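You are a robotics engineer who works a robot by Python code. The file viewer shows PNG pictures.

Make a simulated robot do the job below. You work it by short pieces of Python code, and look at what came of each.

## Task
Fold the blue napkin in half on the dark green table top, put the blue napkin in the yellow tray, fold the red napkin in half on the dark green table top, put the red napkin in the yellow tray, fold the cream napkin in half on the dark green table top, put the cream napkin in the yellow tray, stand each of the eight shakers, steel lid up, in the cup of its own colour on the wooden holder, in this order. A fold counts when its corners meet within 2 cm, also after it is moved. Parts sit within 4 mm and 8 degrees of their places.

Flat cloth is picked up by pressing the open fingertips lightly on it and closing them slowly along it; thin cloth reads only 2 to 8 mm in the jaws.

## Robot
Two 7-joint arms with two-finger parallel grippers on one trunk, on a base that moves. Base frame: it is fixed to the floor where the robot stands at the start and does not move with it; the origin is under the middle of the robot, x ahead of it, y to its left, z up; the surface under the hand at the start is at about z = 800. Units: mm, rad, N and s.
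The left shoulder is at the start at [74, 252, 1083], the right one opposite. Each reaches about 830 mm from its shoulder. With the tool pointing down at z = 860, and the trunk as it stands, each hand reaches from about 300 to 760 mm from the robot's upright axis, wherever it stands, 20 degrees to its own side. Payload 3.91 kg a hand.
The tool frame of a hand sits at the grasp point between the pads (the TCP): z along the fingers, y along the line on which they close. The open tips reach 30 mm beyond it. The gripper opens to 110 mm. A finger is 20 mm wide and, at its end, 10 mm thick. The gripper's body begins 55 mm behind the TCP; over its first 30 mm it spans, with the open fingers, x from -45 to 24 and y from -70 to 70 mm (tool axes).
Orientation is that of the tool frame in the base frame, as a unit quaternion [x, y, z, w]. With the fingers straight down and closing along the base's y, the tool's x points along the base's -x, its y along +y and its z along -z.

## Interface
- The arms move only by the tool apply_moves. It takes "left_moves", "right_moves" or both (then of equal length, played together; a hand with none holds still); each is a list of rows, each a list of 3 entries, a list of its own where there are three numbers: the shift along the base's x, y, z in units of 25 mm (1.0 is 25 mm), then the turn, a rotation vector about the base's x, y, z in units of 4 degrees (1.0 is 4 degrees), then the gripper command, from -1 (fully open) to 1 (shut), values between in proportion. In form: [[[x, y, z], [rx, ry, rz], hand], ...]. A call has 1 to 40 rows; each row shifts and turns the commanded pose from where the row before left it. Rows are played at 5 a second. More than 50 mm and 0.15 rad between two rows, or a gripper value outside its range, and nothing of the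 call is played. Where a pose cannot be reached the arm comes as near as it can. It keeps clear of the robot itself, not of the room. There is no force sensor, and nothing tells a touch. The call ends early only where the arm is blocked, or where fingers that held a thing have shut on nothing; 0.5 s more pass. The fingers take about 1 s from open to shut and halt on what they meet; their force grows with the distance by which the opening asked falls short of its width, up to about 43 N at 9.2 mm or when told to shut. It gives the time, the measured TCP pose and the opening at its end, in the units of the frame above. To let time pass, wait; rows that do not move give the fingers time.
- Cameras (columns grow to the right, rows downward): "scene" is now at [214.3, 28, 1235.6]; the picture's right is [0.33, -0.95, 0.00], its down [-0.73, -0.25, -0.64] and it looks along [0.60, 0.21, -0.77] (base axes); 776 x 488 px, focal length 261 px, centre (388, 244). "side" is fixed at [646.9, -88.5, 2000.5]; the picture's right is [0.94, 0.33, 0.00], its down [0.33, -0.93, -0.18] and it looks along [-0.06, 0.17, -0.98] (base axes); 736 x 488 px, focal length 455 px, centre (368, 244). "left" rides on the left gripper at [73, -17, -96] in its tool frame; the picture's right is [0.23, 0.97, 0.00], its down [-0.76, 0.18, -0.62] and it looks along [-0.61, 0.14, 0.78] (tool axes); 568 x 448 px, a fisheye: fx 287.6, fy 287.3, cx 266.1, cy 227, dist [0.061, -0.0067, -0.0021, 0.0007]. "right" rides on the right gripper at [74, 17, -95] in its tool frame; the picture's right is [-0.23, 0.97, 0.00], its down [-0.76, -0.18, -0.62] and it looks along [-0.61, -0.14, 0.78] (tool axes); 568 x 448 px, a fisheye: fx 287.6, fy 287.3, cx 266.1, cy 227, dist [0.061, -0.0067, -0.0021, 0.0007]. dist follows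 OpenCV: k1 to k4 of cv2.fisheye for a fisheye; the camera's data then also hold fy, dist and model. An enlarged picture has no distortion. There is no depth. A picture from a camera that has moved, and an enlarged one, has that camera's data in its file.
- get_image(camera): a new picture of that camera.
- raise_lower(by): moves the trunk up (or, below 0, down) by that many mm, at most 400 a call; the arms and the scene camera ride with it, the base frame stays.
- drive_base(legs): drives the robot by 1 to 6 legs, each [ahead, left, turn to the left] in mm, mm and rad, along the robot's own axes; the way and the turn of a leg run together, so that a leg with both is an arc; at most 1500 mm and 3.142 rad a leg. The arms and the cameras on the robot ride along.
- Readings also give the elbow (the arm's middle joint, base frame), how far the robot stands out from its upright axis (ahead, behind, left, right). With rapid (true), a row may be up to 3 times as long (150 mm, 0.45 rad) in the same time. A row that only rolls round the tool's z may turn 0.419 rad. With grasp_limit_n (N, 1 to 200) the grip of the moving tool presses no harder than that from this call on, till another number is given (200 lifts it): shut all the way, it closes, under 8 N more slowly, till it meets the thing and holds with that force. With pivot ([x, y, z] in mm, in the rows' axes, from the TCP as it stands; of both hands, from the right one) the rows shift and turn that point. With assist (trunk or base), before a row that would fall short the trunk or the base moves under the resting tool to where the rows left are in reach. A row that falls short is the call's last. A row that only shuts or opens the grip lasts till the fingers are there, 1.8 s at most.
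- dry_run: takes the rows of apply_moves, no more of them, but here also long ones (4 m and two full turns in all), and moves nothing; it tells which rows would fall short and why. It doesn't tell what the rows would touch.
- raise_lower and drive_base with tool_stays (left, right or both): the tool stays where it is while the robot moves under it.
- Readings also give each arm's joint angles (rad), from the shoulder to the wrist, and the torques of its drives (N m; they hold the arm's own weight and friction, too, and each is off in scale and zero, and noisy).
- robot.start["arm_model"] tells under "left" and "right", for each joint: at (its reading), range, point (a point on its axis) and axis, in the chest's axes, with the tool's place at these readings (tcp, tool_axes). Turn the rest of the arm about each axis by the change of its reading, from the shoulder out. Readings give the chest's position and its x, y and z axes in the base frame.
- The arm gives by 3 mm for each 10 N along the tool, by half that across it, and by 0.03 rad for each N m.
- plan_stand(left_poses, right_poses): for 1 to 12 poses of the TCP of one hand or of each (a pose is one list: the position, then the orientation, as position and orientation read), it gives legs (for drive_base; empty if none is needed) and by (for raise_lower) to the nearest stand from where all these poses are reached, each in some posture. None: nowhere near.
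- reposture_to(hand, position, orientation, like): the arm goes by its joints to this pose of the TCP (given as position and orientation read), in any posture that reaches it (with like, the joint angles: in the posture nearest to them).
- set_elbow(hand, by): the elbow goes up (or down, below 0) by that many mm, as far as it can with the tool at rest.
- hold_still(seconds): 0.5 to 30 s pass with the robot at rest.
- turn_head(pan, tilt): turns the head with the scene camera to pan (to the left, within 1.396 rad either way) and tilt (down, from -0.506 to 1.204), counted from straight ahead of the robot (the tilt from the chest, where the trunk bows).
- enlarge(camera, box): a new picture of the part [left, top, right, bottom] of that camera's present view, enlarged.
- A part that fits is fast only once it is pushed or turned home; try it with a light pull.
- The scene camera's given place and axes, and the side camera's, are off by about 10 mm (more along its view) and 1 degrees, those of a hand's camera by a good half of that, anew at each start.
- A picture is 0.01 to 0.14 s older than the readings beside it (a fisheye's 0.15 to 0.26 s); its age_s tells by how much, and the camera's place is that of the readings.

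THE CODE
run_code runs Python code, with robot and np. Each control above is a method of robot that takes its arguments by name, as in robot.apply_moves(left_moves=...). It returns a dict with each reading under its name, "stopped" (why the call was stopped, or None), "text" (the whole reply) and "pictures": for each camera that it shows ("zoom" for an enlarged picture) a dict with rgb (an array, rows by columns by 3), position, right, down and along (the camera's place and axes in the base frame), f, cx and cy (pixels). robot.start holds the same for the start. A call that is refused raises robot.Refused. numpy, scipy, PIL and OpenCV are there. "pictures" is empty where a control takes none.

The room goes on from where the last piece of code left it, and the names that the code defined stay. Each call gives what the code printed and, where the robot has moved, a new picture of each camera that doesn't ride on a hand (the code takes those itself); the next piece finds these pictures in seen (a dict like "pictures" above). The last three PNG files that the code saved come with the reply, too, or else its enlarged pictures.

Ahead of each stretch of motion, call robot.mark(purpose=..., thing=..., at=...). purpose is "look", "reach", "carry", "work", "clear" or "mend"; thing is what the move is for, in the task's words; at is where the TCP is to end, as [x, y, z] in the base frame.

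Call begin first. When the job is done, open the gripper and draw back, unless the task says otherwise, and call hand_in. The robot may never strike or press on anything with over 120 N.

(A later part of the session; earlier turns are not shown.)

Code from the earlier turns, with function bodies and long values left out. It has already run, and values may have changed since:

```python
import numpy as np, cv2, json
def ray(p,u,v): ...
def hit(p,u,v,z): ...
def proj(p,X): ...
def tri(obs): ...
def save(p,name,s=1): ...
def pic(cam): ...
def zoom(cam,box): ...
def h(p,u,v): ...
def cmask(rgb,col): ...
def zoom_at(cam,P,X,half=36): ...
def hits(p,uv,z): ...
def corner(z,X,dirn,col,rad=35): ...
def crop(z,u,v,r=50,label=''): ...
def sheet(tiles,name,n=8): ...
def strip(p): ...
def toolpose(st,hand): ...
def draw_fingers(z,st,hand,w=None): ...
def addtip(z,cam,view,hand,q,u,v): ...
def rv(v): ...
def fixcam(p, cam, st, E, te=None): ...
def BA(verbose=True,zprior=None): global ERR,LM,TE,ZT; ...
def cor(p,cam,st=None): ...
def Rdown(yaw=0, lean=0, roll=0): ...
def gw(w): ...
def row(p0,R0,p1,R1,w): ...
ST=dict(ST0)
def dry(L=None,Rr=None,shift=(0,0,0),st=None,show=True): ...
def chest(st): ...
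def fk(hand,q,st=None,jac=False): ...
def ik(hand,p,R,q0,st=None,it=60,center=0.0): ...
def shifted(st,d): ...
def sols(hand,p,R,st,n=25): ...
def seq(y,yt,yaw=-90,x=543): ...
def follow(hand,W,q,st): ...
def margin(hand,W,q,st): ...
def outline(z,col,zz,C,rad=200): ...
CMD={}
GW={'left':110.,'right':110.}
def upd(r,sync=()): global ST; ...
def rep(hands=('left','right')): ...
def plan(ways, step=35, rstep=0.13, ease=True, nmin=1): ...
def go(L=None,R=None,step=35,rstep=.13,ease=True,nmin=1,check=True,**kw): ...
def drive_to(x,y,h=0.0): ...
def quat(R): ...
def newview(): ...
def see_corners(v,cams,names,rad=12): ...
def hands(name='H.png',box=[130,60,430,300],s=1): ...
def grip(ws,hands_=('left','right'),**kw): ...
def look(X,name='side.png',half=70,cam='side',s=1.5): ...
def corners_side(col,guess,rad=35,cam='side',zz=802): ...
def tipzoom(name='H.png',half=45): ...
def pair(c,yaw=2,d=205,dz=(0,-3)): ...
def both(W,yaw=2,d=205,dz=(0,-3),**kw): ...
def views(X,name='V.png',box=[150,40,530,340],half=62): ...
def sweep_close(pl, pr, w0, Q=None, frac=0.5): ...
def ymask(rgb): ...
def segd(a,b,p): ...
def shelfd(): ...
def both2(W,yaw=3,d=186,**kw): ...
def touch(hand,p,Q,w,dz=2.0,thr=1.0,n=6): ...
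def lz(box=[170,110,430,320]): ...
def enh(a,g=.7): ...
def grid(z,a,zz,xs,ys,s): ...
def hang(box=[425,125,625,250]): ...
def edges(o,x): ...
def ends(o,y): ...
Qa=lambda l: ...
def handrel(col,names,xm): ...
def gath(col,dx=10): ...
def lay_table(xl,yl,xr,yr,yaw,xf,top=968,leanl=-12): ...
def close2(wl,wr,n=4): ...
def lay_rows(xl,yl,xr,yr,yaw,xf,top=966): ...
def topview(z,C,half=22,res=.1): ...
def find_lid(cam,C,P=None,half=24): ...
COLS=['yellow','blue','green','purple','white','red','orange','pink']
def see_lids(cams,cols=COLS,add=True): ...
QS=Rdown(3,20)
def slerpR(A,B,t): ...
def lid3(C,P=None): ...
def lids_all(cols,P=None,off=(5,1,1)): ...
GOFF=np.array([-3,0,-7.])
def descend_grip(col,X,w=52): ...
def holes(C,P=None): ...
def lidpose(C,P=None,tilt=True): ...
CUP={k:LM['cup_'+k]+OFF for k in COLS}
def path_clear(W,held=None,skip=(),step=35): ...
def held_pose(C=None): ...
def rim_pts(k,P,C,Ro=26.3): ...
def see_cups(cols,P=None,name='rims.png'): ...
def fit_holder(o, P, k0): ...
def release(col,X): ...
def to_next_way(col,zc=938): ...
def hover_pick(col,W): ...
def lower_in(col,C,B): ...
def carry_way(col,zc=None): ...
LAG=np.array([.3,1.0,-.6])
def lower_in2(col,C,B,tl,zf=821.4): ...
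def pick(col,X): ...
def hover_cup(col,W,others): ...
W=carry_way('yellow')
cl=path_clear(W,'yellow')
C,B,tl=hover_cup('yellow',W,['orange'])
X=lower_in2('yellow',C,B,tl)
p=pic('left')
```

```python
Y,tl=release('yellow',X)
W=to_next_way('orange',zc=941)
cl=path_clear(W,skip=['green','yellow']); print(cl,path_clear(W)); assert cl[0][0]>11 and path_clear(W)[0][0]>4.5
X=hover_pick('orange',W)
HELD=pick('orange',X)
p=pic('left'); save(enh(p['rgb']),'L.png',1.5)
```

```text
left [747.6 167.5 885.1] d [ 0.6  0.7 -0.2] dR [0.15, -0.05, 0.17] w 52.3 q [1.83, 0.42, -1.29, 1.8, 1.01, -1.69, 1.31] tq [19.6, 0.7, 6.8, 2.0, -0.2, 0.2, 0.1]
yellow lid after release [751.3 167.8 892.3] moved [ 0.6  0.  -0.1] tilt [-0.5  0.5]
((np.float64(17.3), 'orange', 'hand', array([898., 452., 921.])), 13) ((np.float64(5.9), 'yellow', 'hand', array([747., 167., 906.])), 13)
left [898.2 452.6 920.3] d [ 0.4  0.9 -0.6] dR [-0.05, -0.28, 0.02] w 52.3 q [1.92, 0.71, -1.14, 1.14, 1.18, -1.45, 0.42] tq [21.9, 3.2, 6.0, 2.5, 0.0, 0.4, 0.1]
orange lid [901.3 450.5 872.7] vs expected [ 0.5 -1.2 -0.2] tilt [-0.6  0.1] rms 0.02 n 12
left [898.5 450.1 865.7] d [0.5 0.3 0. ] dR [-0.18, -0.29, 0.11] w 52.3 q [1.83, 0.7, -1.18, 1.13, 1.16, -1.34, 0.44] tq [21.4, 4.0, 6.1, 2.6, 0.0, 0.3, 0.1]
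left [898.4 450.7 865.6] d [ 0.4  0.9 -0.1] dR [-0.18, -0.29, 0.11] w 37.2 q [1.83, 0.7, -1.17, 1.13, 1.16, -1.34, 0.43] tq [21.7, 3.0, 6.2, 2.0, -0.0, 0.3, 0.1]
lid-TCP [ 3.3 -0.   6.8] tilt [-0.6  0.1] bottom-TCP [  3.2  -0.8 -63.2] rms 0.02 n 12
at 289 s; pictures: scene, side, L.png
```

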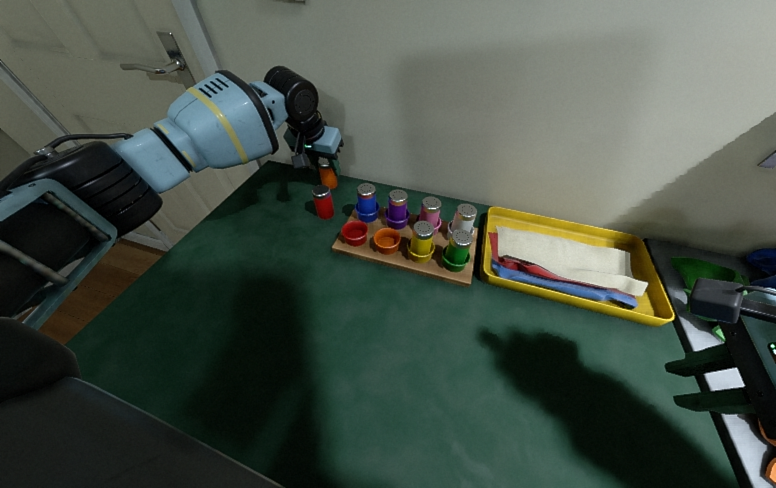

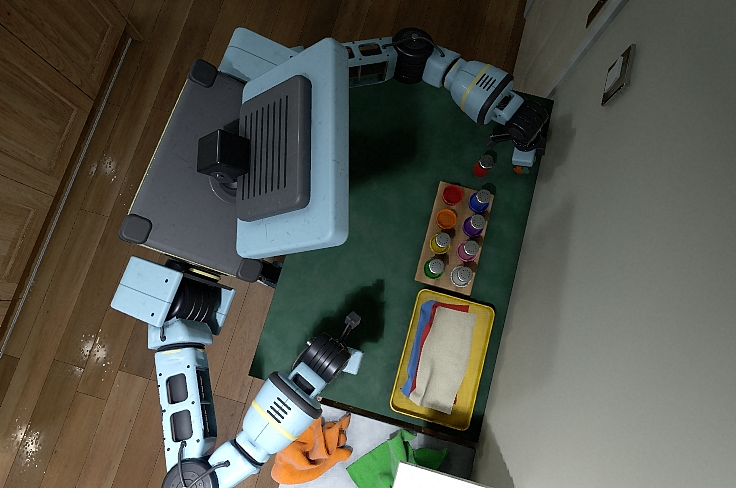

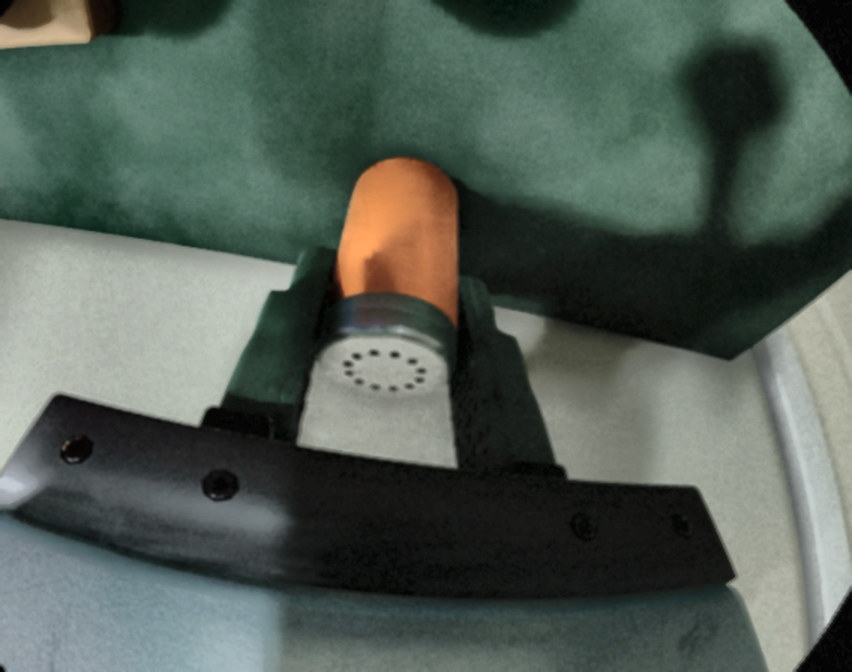

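```python
CUP['orange']=LM['cup_orange']+[2.6,.6,1.1]
p0=CMD['left'][0]; hv=CUP['orange']+[0,0,14]-HELD-LAG
W=[(p0+[0,0,30],QS,0),(p0+[-20,-12,72],QS,0),([822,398,960],QS,0),([762,335,958],QS,0),([745,275,938],QS,0),(hv,QS,0)]
cl=path_clear(W,'orange'); print(cl); assert cl[0][0]>11
C,B,tl=hover_cup('orange',W,['red'])
X=lower_in2('orange',C,B,tl)
p=pic('left'); save(enh(p['rgb']),'L.png',1.5)
```

```text
((np.float64(14.6), 'cup_orange', 'held', array([744., 234., 919.])), 12)
left [744.4 235.6 918.8] d [ 0.6  1.2 -0.1] dR [-0.06, 0.08, 0.01] w 37.2 q [1.86, 0.61, -1.21, 1.91, 1.1, -1.71, 1.23] tq [19.3, 2.3, 7.2, 1.3, -0.2, 0.2, 0.1]
orange [747.5 234.4 841.2] vs [ 0.2 -0.1] n 63 med 0.15
red [743.3 302.2 841.1] vs [-0.9  0.4] n 83 med 0.07
holder fit ['orange', 'red'] [747.4 234.4 841.3] turn 0.37 own rim [747.4 234.4] med 0.11
lid-TCP [ 3.5 -0.   6.7] tilt [-0.5  0.4] bottom-TCP [  3.   -0.7 -63.3] rms 0.02 n 12
cup [747.4 234.4 841.3] bottom-cup [ 0.   0.5 14.2]
left [744.8 233.9 885.4] d [1.  0.  0.5] dR [0.04, 0.08, 0.15] w 37.2 q [1.81, 0.61, -1.26, 1.9, 1.05, -1.65, 1.23] tq [17.7, 1.6, 5.8, 2.0, 0.1, 0.2, 0.1]
lid-TCP [3.6 0.2 6.9] tilt [-0.5  0.4] bottom-TCP [  3.1  -0.4 -63.1] rms 0.02 n 12
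bottom now [747.9 233.5 822.3] rel. floor centre [ 0.5 -0.9  0. ]
at 294 s; pictures: scene, side, rims.png, L.png
```

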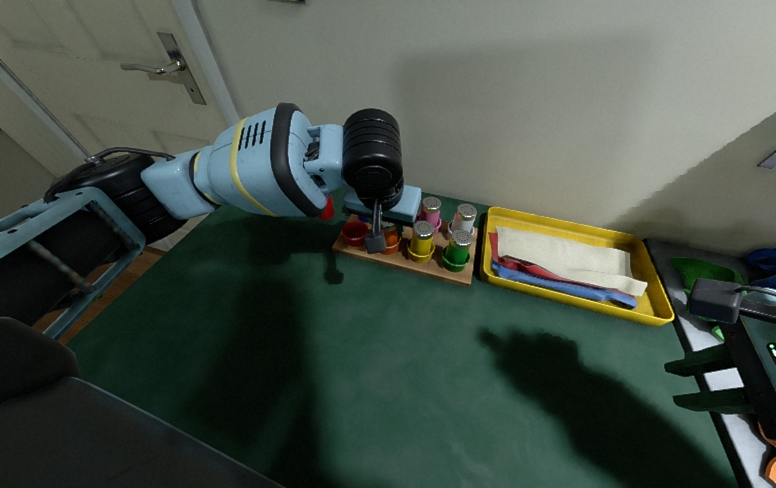

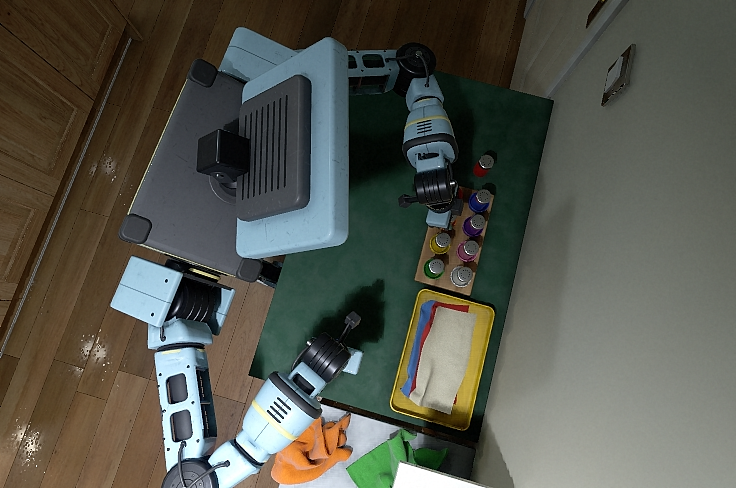

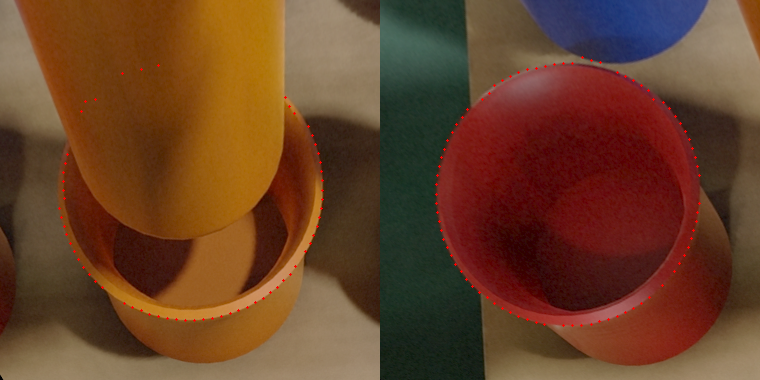

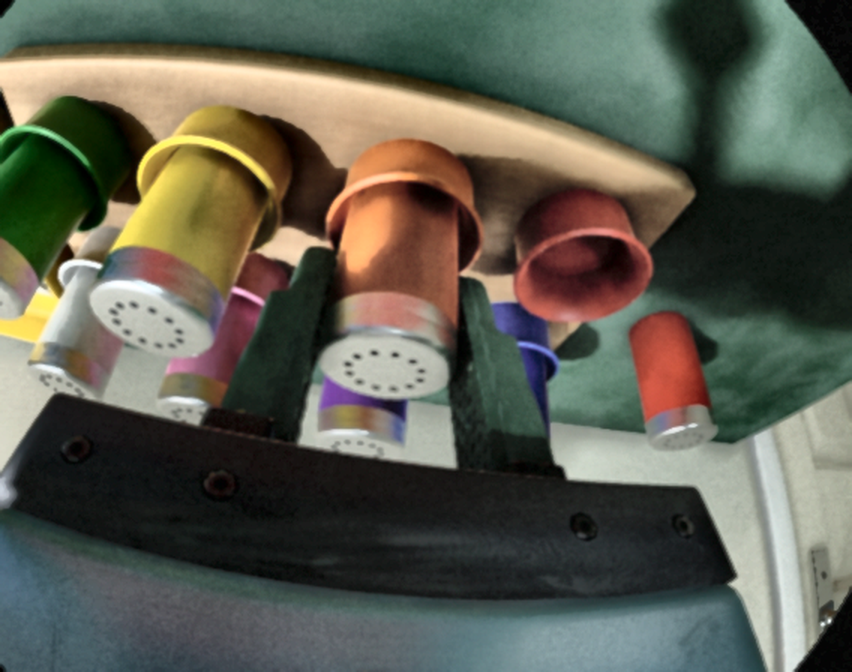

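```python
Y,tl=release('orange',X)
W=to_next_way('red',zc=940)
cl=path_clear(W,skip=['orange','yellow']); print(cl,path_clear(W)); assert cl[0][0]>11 and path_clear(W)[0][0]>4.5
X=hover_pick('red',W)
HELD=pick('red',X)
p=pic('left'); save(enh(p['rgb']),'L.png',1.5)
```

```text
left [744.7 233.8 884.1] d [ 0.9 -0.1 -0.8] dR [0.04, 0.08, 0.15] w 52.3 q [1.81, 0.61, -1.26, 1.9, 1.05, -1.65, 1.23] tq [18.5, 2.0, 7.1, 1.8, -0.2, 0.2, 0.0]
orange lid after release [748.5 234.1 892.4] moved [ 0.1 -0.   0.1] tilt [-0.5  0.4]
((np.float64(16.5), 'cup_orange', 'hand', array([744., 234., 890.])), 9) ((np.float64(5.2), 'yellow', 'hand', array([744., 234., 904.])), 9)
left [798.1 406.2 920.9] d [ 0.9 -0.2 -0. ] dR [0.04, -0.28, 0.15] w 52.3 q [1.84, 0.92, -1.15, 1.71, 1.2, -1.53, 0.78] tq [18.2, 3.3, 7.4, 1.4, -0.1, 0.3, 0.1]
red lid [800.  405.6 872.8] vs expected [-0.2 -0.8 -0.2] tilt [-0.5  0.2] rms 0.03 n 12
left [797.1 406.  865. ] d [ 0.8  0.2 -0.8] dR [0.04, -0.28, 0.15] w 52.3 q [1.74, 0.92, -1.18, 1.71, 1.13, -1.43, 0.79] tq [18.3, 4.0, 7.5, 2.2, 0.0, 0.2, 0.1]
left [797.  405.8 865.5] d [ 0.7  0.  -0.3] dR [0.04, -0.28, 0.15] w 37.2 q [1.74, 0.92, -1.18, 1.71, 1.13, -1.43, 0.79] tq [17.9, 4.5, 6.9, 2.3, -0.1, 0.2, 0.2]
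lid-TCP [ 3.3 -0.3  7.1] tilt [-0.6  0.2] bottom-TCP [  3.1  -1.  -62.8] rms 0.02 n 12
at 300 s; pictures: scene, side, L.png
```

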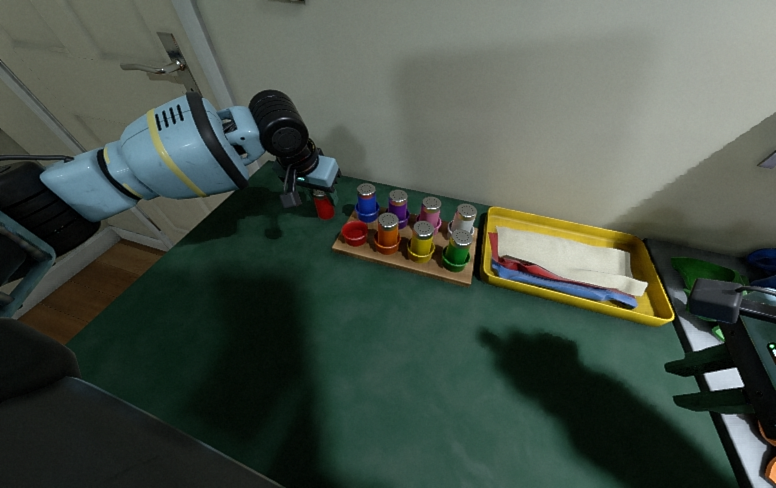

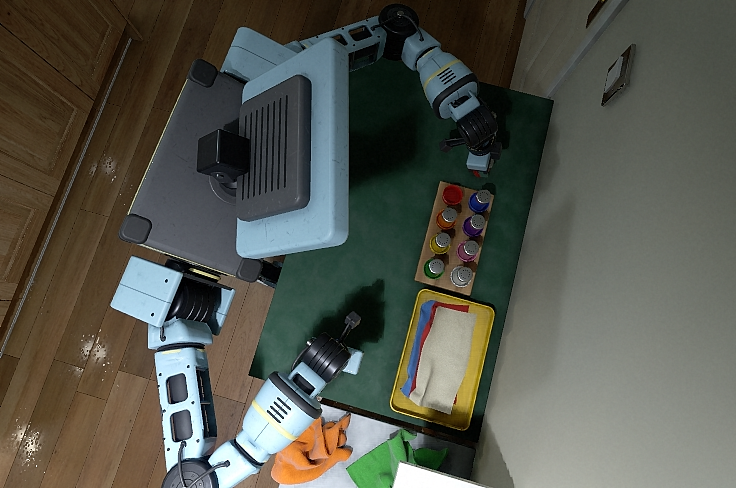

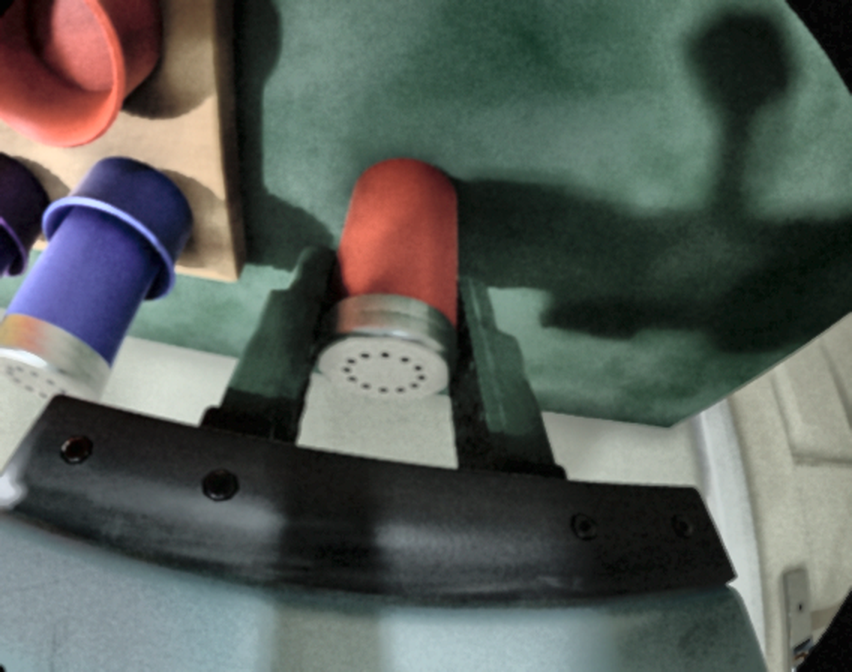

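```python
CUP['red']=LM['cup_red']+[3.2,.7,1.1]
p0=CMD['left'][0]; hv=CUP['red']+[0,0,14]-HELD-LAG
W=[(p0+[0,0,26],QS,0),(p0+[-15,-14,54],QS,0),(hv+[10,42,8],QS,0),(hv,QS,0)]
cl=path_clear(W,'red'); print(cl); assert cl[0][0]>11
C,B,tl=hover_cup('red',W,[])
X=lower_in2('red',C,B,tl)
p=pic('left'); save(enh(p['rgb']),'L.png',1.5)
```

```text
((np.float64(14.6), 'cup_red', 'held', array([741., 302., 919.])), 6)
left [741.  302.9 918.3] d [ 0.3  0.5 -0.3] dR [0.04, -0.05, 0.15] w 37.2 q [1.82, 0.79, -1.17, 1.97, 1.14, -1.66, 1.12] tq [18.2, 3.1, 7.2, 1.1, -0.2, 0.2, 0.0]
red [744.  302.4 841.1] vs [-0.1  0.1] n 58 med 0.06
holder fit ['red'] [743.8 302.3 841.5] turn 0.00 own rim [743.8 302.3] med 0.06
lid-TCP [ 3.5 -0.2  7.4] tilt [-0.6  0.5] bottom-TCP [  3.   -1.  -62.6] rms 0.03 n 12
cup [743.9 302.4 841.3] bottom-cup [ 0.  -0.4 14.4]
left [741.7 302.2 885. ] d [ 1.  -0.6  0.7] dR [0.04, -0.17, 0.15] w 37.2 q [1.78, 0.8, -1.22, 1.96, 1.08, -1.6, 1.12] tq [16.7, 3.5, 6.2, 1.5, 0.1, 0.1, 0.1]
lid-TCP [3.5 0.2 7.5] tilt [-0.6  0.3] bottom-TCP [  3.1  -0.5 -62.5] rms 0.03 n 12
bottom now [744.8 301.7 822.5] rel. floor centre [ 0.9 -0.7  0.2]
at 304 s; pictures: scene, side, rims.png, L.png
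```

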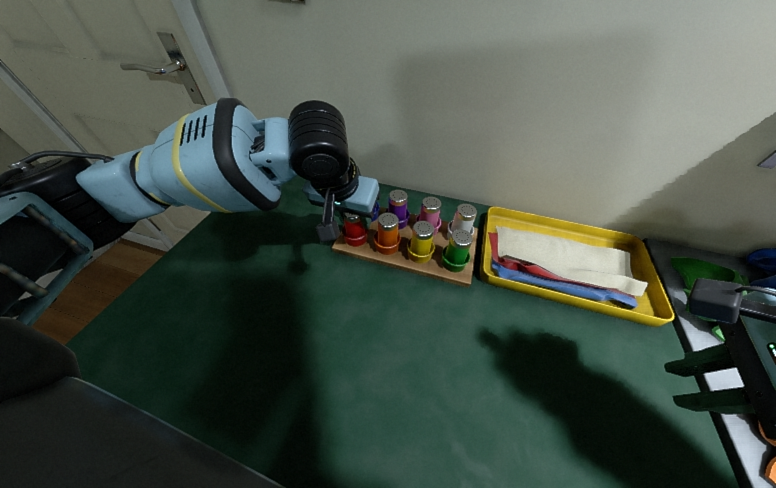

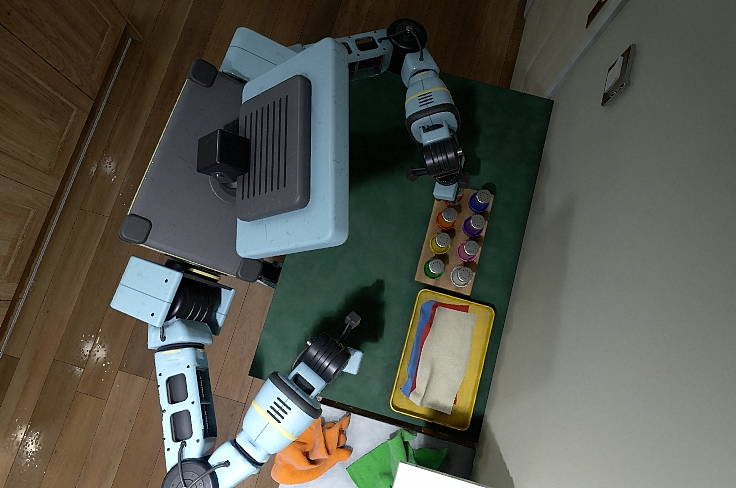

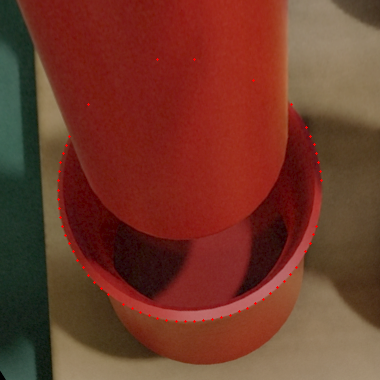

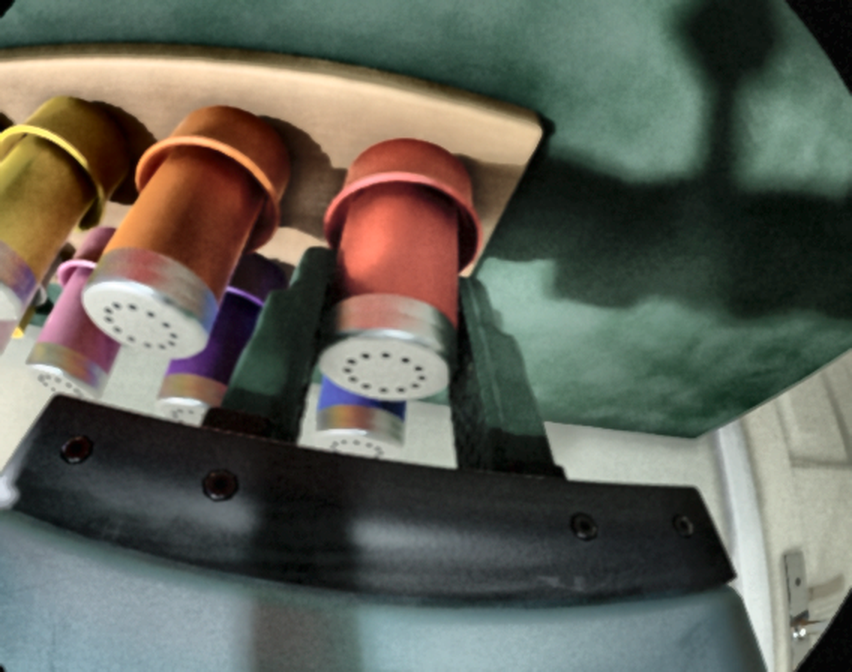

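```python
Y,tl=release('red',X)
p0=CMD['left'][0]
W=[(p0+[-3,0,30],QS,52),(p0+[-28,2,58],QS,52),([620,360,965],QS,80)]
cl=path_clear(W); print(cl); assert cl[0][0]>4.5
robot.mark(purpose='clear',thing='red shaker',at=[620,360,965])
go(L=W); upd(robot.hold_still(seconds=.5)); rep()
Pd=cor(pic('side'),'side',ST)
for k in COLS:
    C=LM['cup_'+k]+[0,0,50.3]; f=find_lid('side',C,Pd); print(k,None if f is None else ((f['c']-C)[:2],f['n'],round(f['r'],2)))
z=look([785,200,850],'a.png',half=62,s=1.7)
z=look([785,200,850],'b.png',half=55,cam='scene',s=1.5)
z=look([840,-104,820],'c.png',half=72,s=1.7)
```

```text
left [741.4 302.4 884.1] d [ 0.7 -0.4 -0.2] dR [0.15, -0.16, 0.17] w 52.1 q [1.77, 0.8, -1.22, 1.96, 1.08, -1.6, 1.12] tq [17.2, 3.0, 7.2, 1.5, -0.1, 0.2, 0.1]
red lid after release [745.3 302.4 892.2] moved [ 0.1  0.  -0.3] tilt [-0.5  0.3]
((np.float64(6.4), 'red', 'hand', array([735., 303., 916.])), 7)
left [620.9 359.6 965.2] d [ 0.9 -0.4  0.2] dR [-0.05, -0.28, 0.02] w 79.9 q [1.84, 1.13, -1.03, 2.4, 1.37, -1.73, 1.23] tq [13.2, 3.5, 5.6, -0.3, -0.2, 0.2, 0.1]
right [ 599.8 -168.5  929.3] d [-0.2  1.5 -0.7] dR [-0.06, -0.22, 0.16] w 23.8 q [2.47, 1.08, -1.85, 2.31, -1.49, 1.46, -0.41] tq [12.0, -2.9, 6.2, -1.4, 0.0, 0.0, -0.1]
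yellow (array([-0.2,  0.1]), 12, np.float64(9.96))
blue (array([-0.4,  0. ]), 12, np.float64(9.97))
green (array([ 0.1, -0.5]), 12, np.float64(9.96))
purple (array([0.6, 0.2]), 12, np.float64(9.95))
white (array([ 0.3, -0.5]), 12, np.float64(9.96))
red (array([ 0.6, -1.1]), 12, np.float64(9.98))
orange (array([ 0.2, -1.5]), 12, np.float64(9.98))
pink (array([-0. , -0.1]), 12, np.float64(9.97))
at 307 s; pictures: scene, side, a.png, b.png, c.png
```

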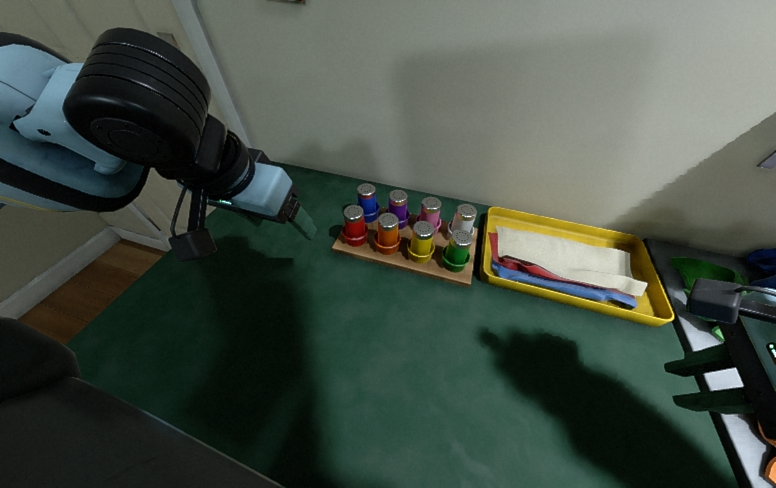

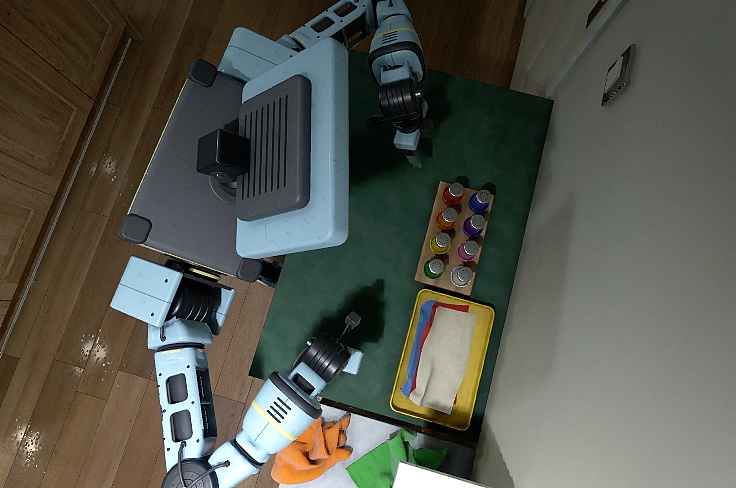

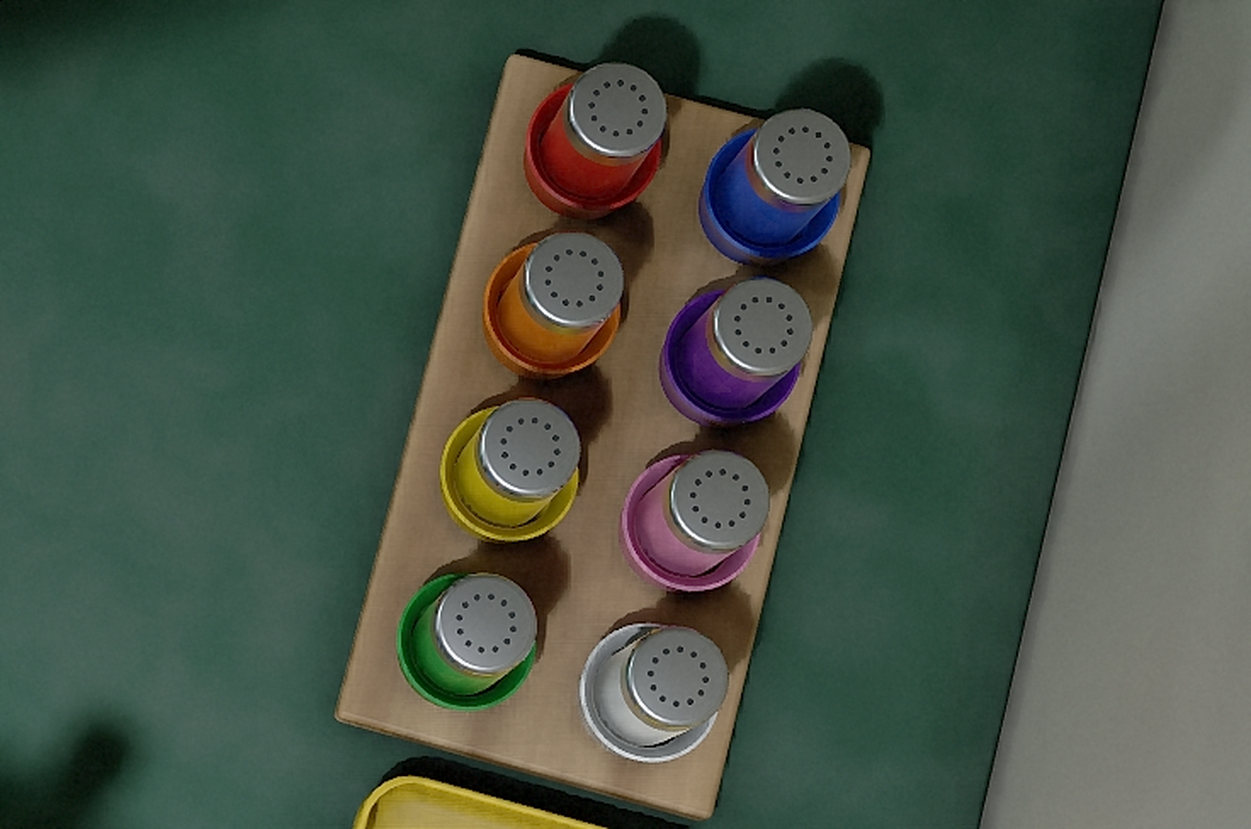

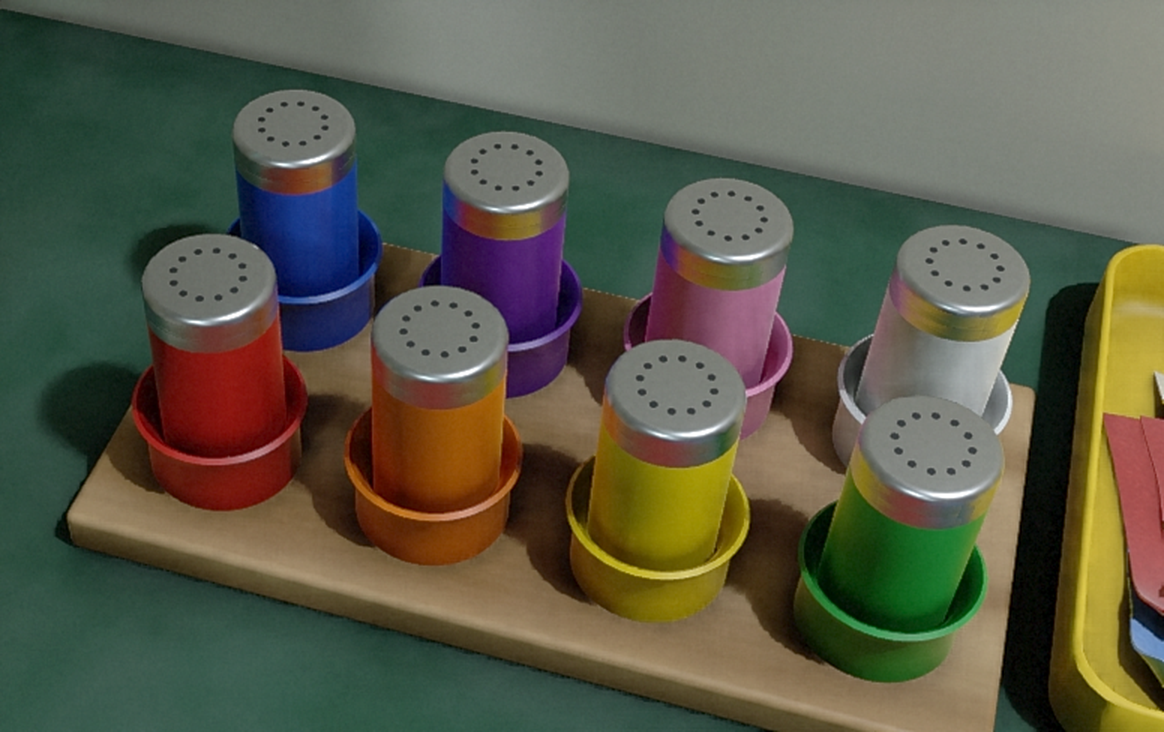

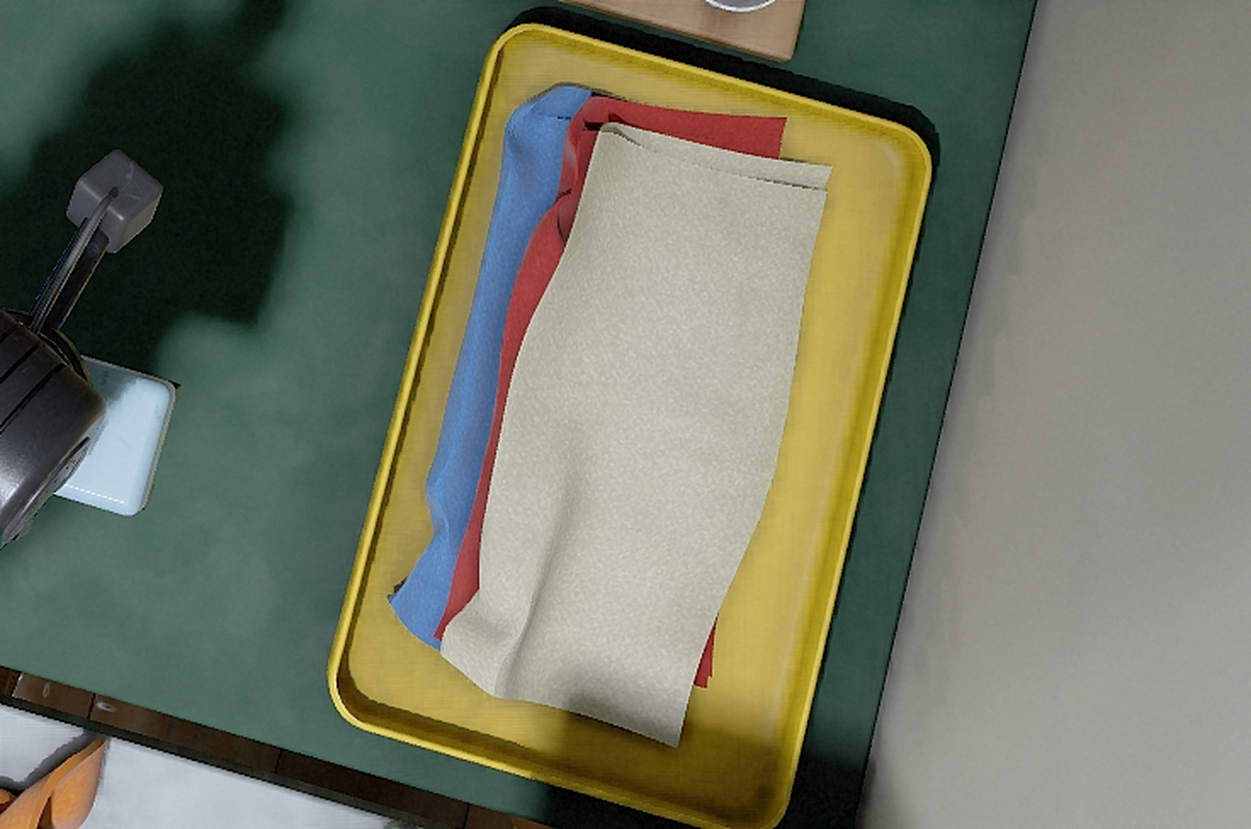

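```python
robot.mark(purpose='clear',thing='yellow tray',at=[570,-175,955])
go(R=[([570,-175,955],CMD['right'][1],80)],nmin=3); rep()
z=look([840,-104,820],'c.png',half=70,cam='scene',s=1.5)
z=look([880,20,820],'d.png',half=20,s=1.5)
```

```text
left [620.9 359.6 965.2] d [ 0.9 -0.4  0.2] dR [-0.05, -0.28, 0.02] w 79.9 q [1.84, 1.13, -1.03, 2.4, 1.37, -1.73, 1.23] tq [12.6, 3.4, 5.5, -0.4, -0.2, 0.2, 0.1]
right [ 570.5 -173.8  954.5] d [ 0.5  1.2 -0.5] dR [-0.3, 0.02, -0.01] w 79.9 q [2.52, 1.14, -1.8, 2.4, -1.41, 1.53, -0.38] tq [10.7, -3.4, 5.7, -2.1, 0.1, 0.1, -0.1]
at 308 s; pictures: scene, side, c.png, d.png
```

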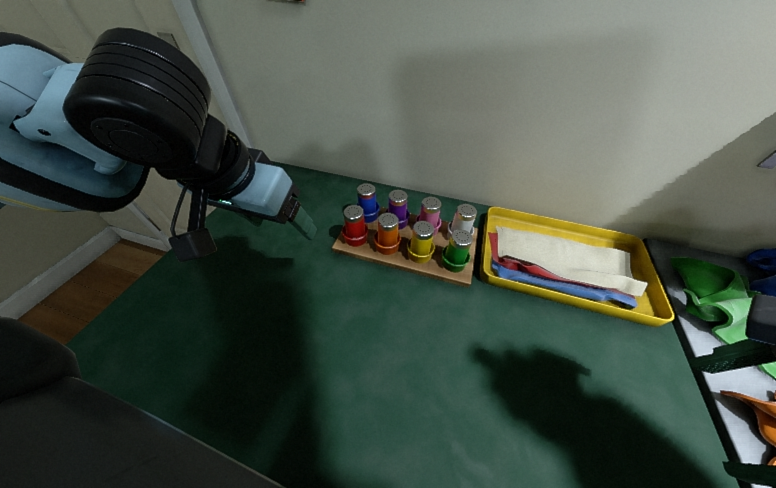

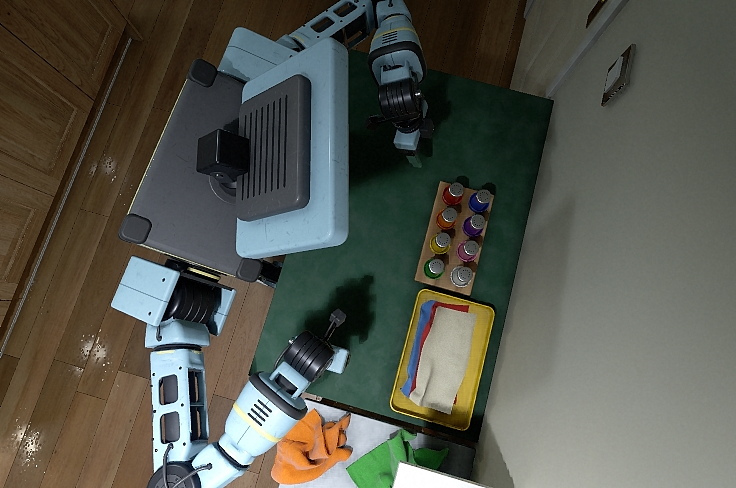

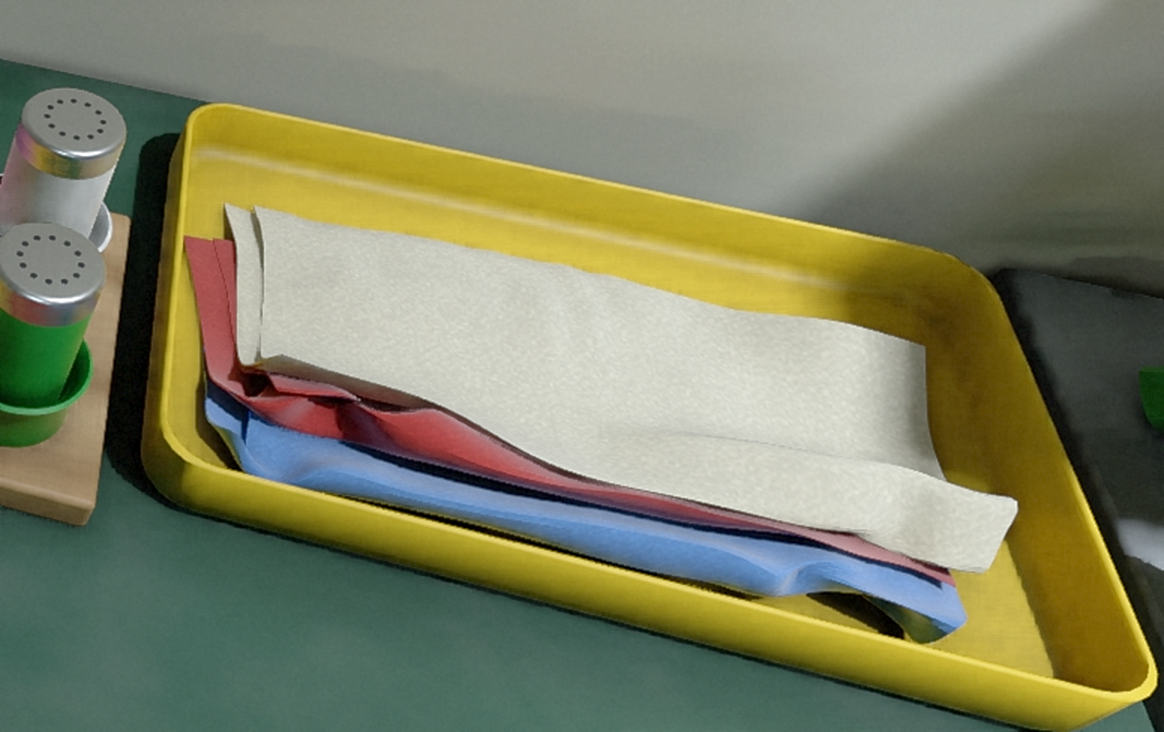

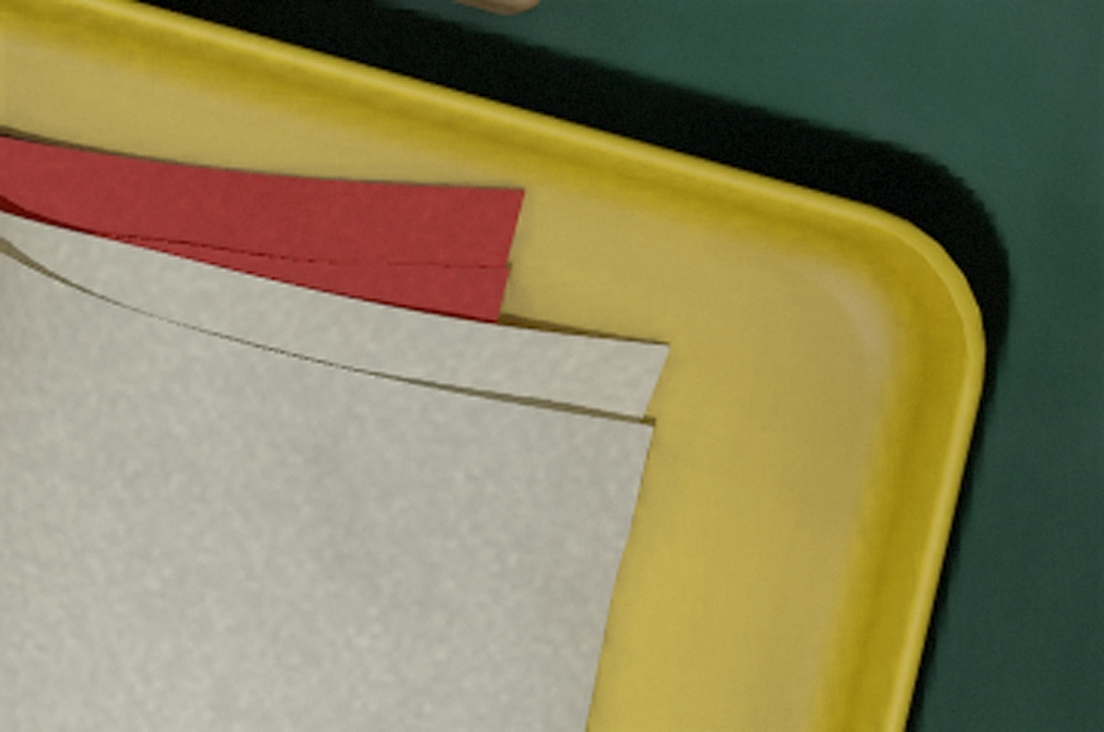

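Request:
hand_in()

```text
Handed in.
```

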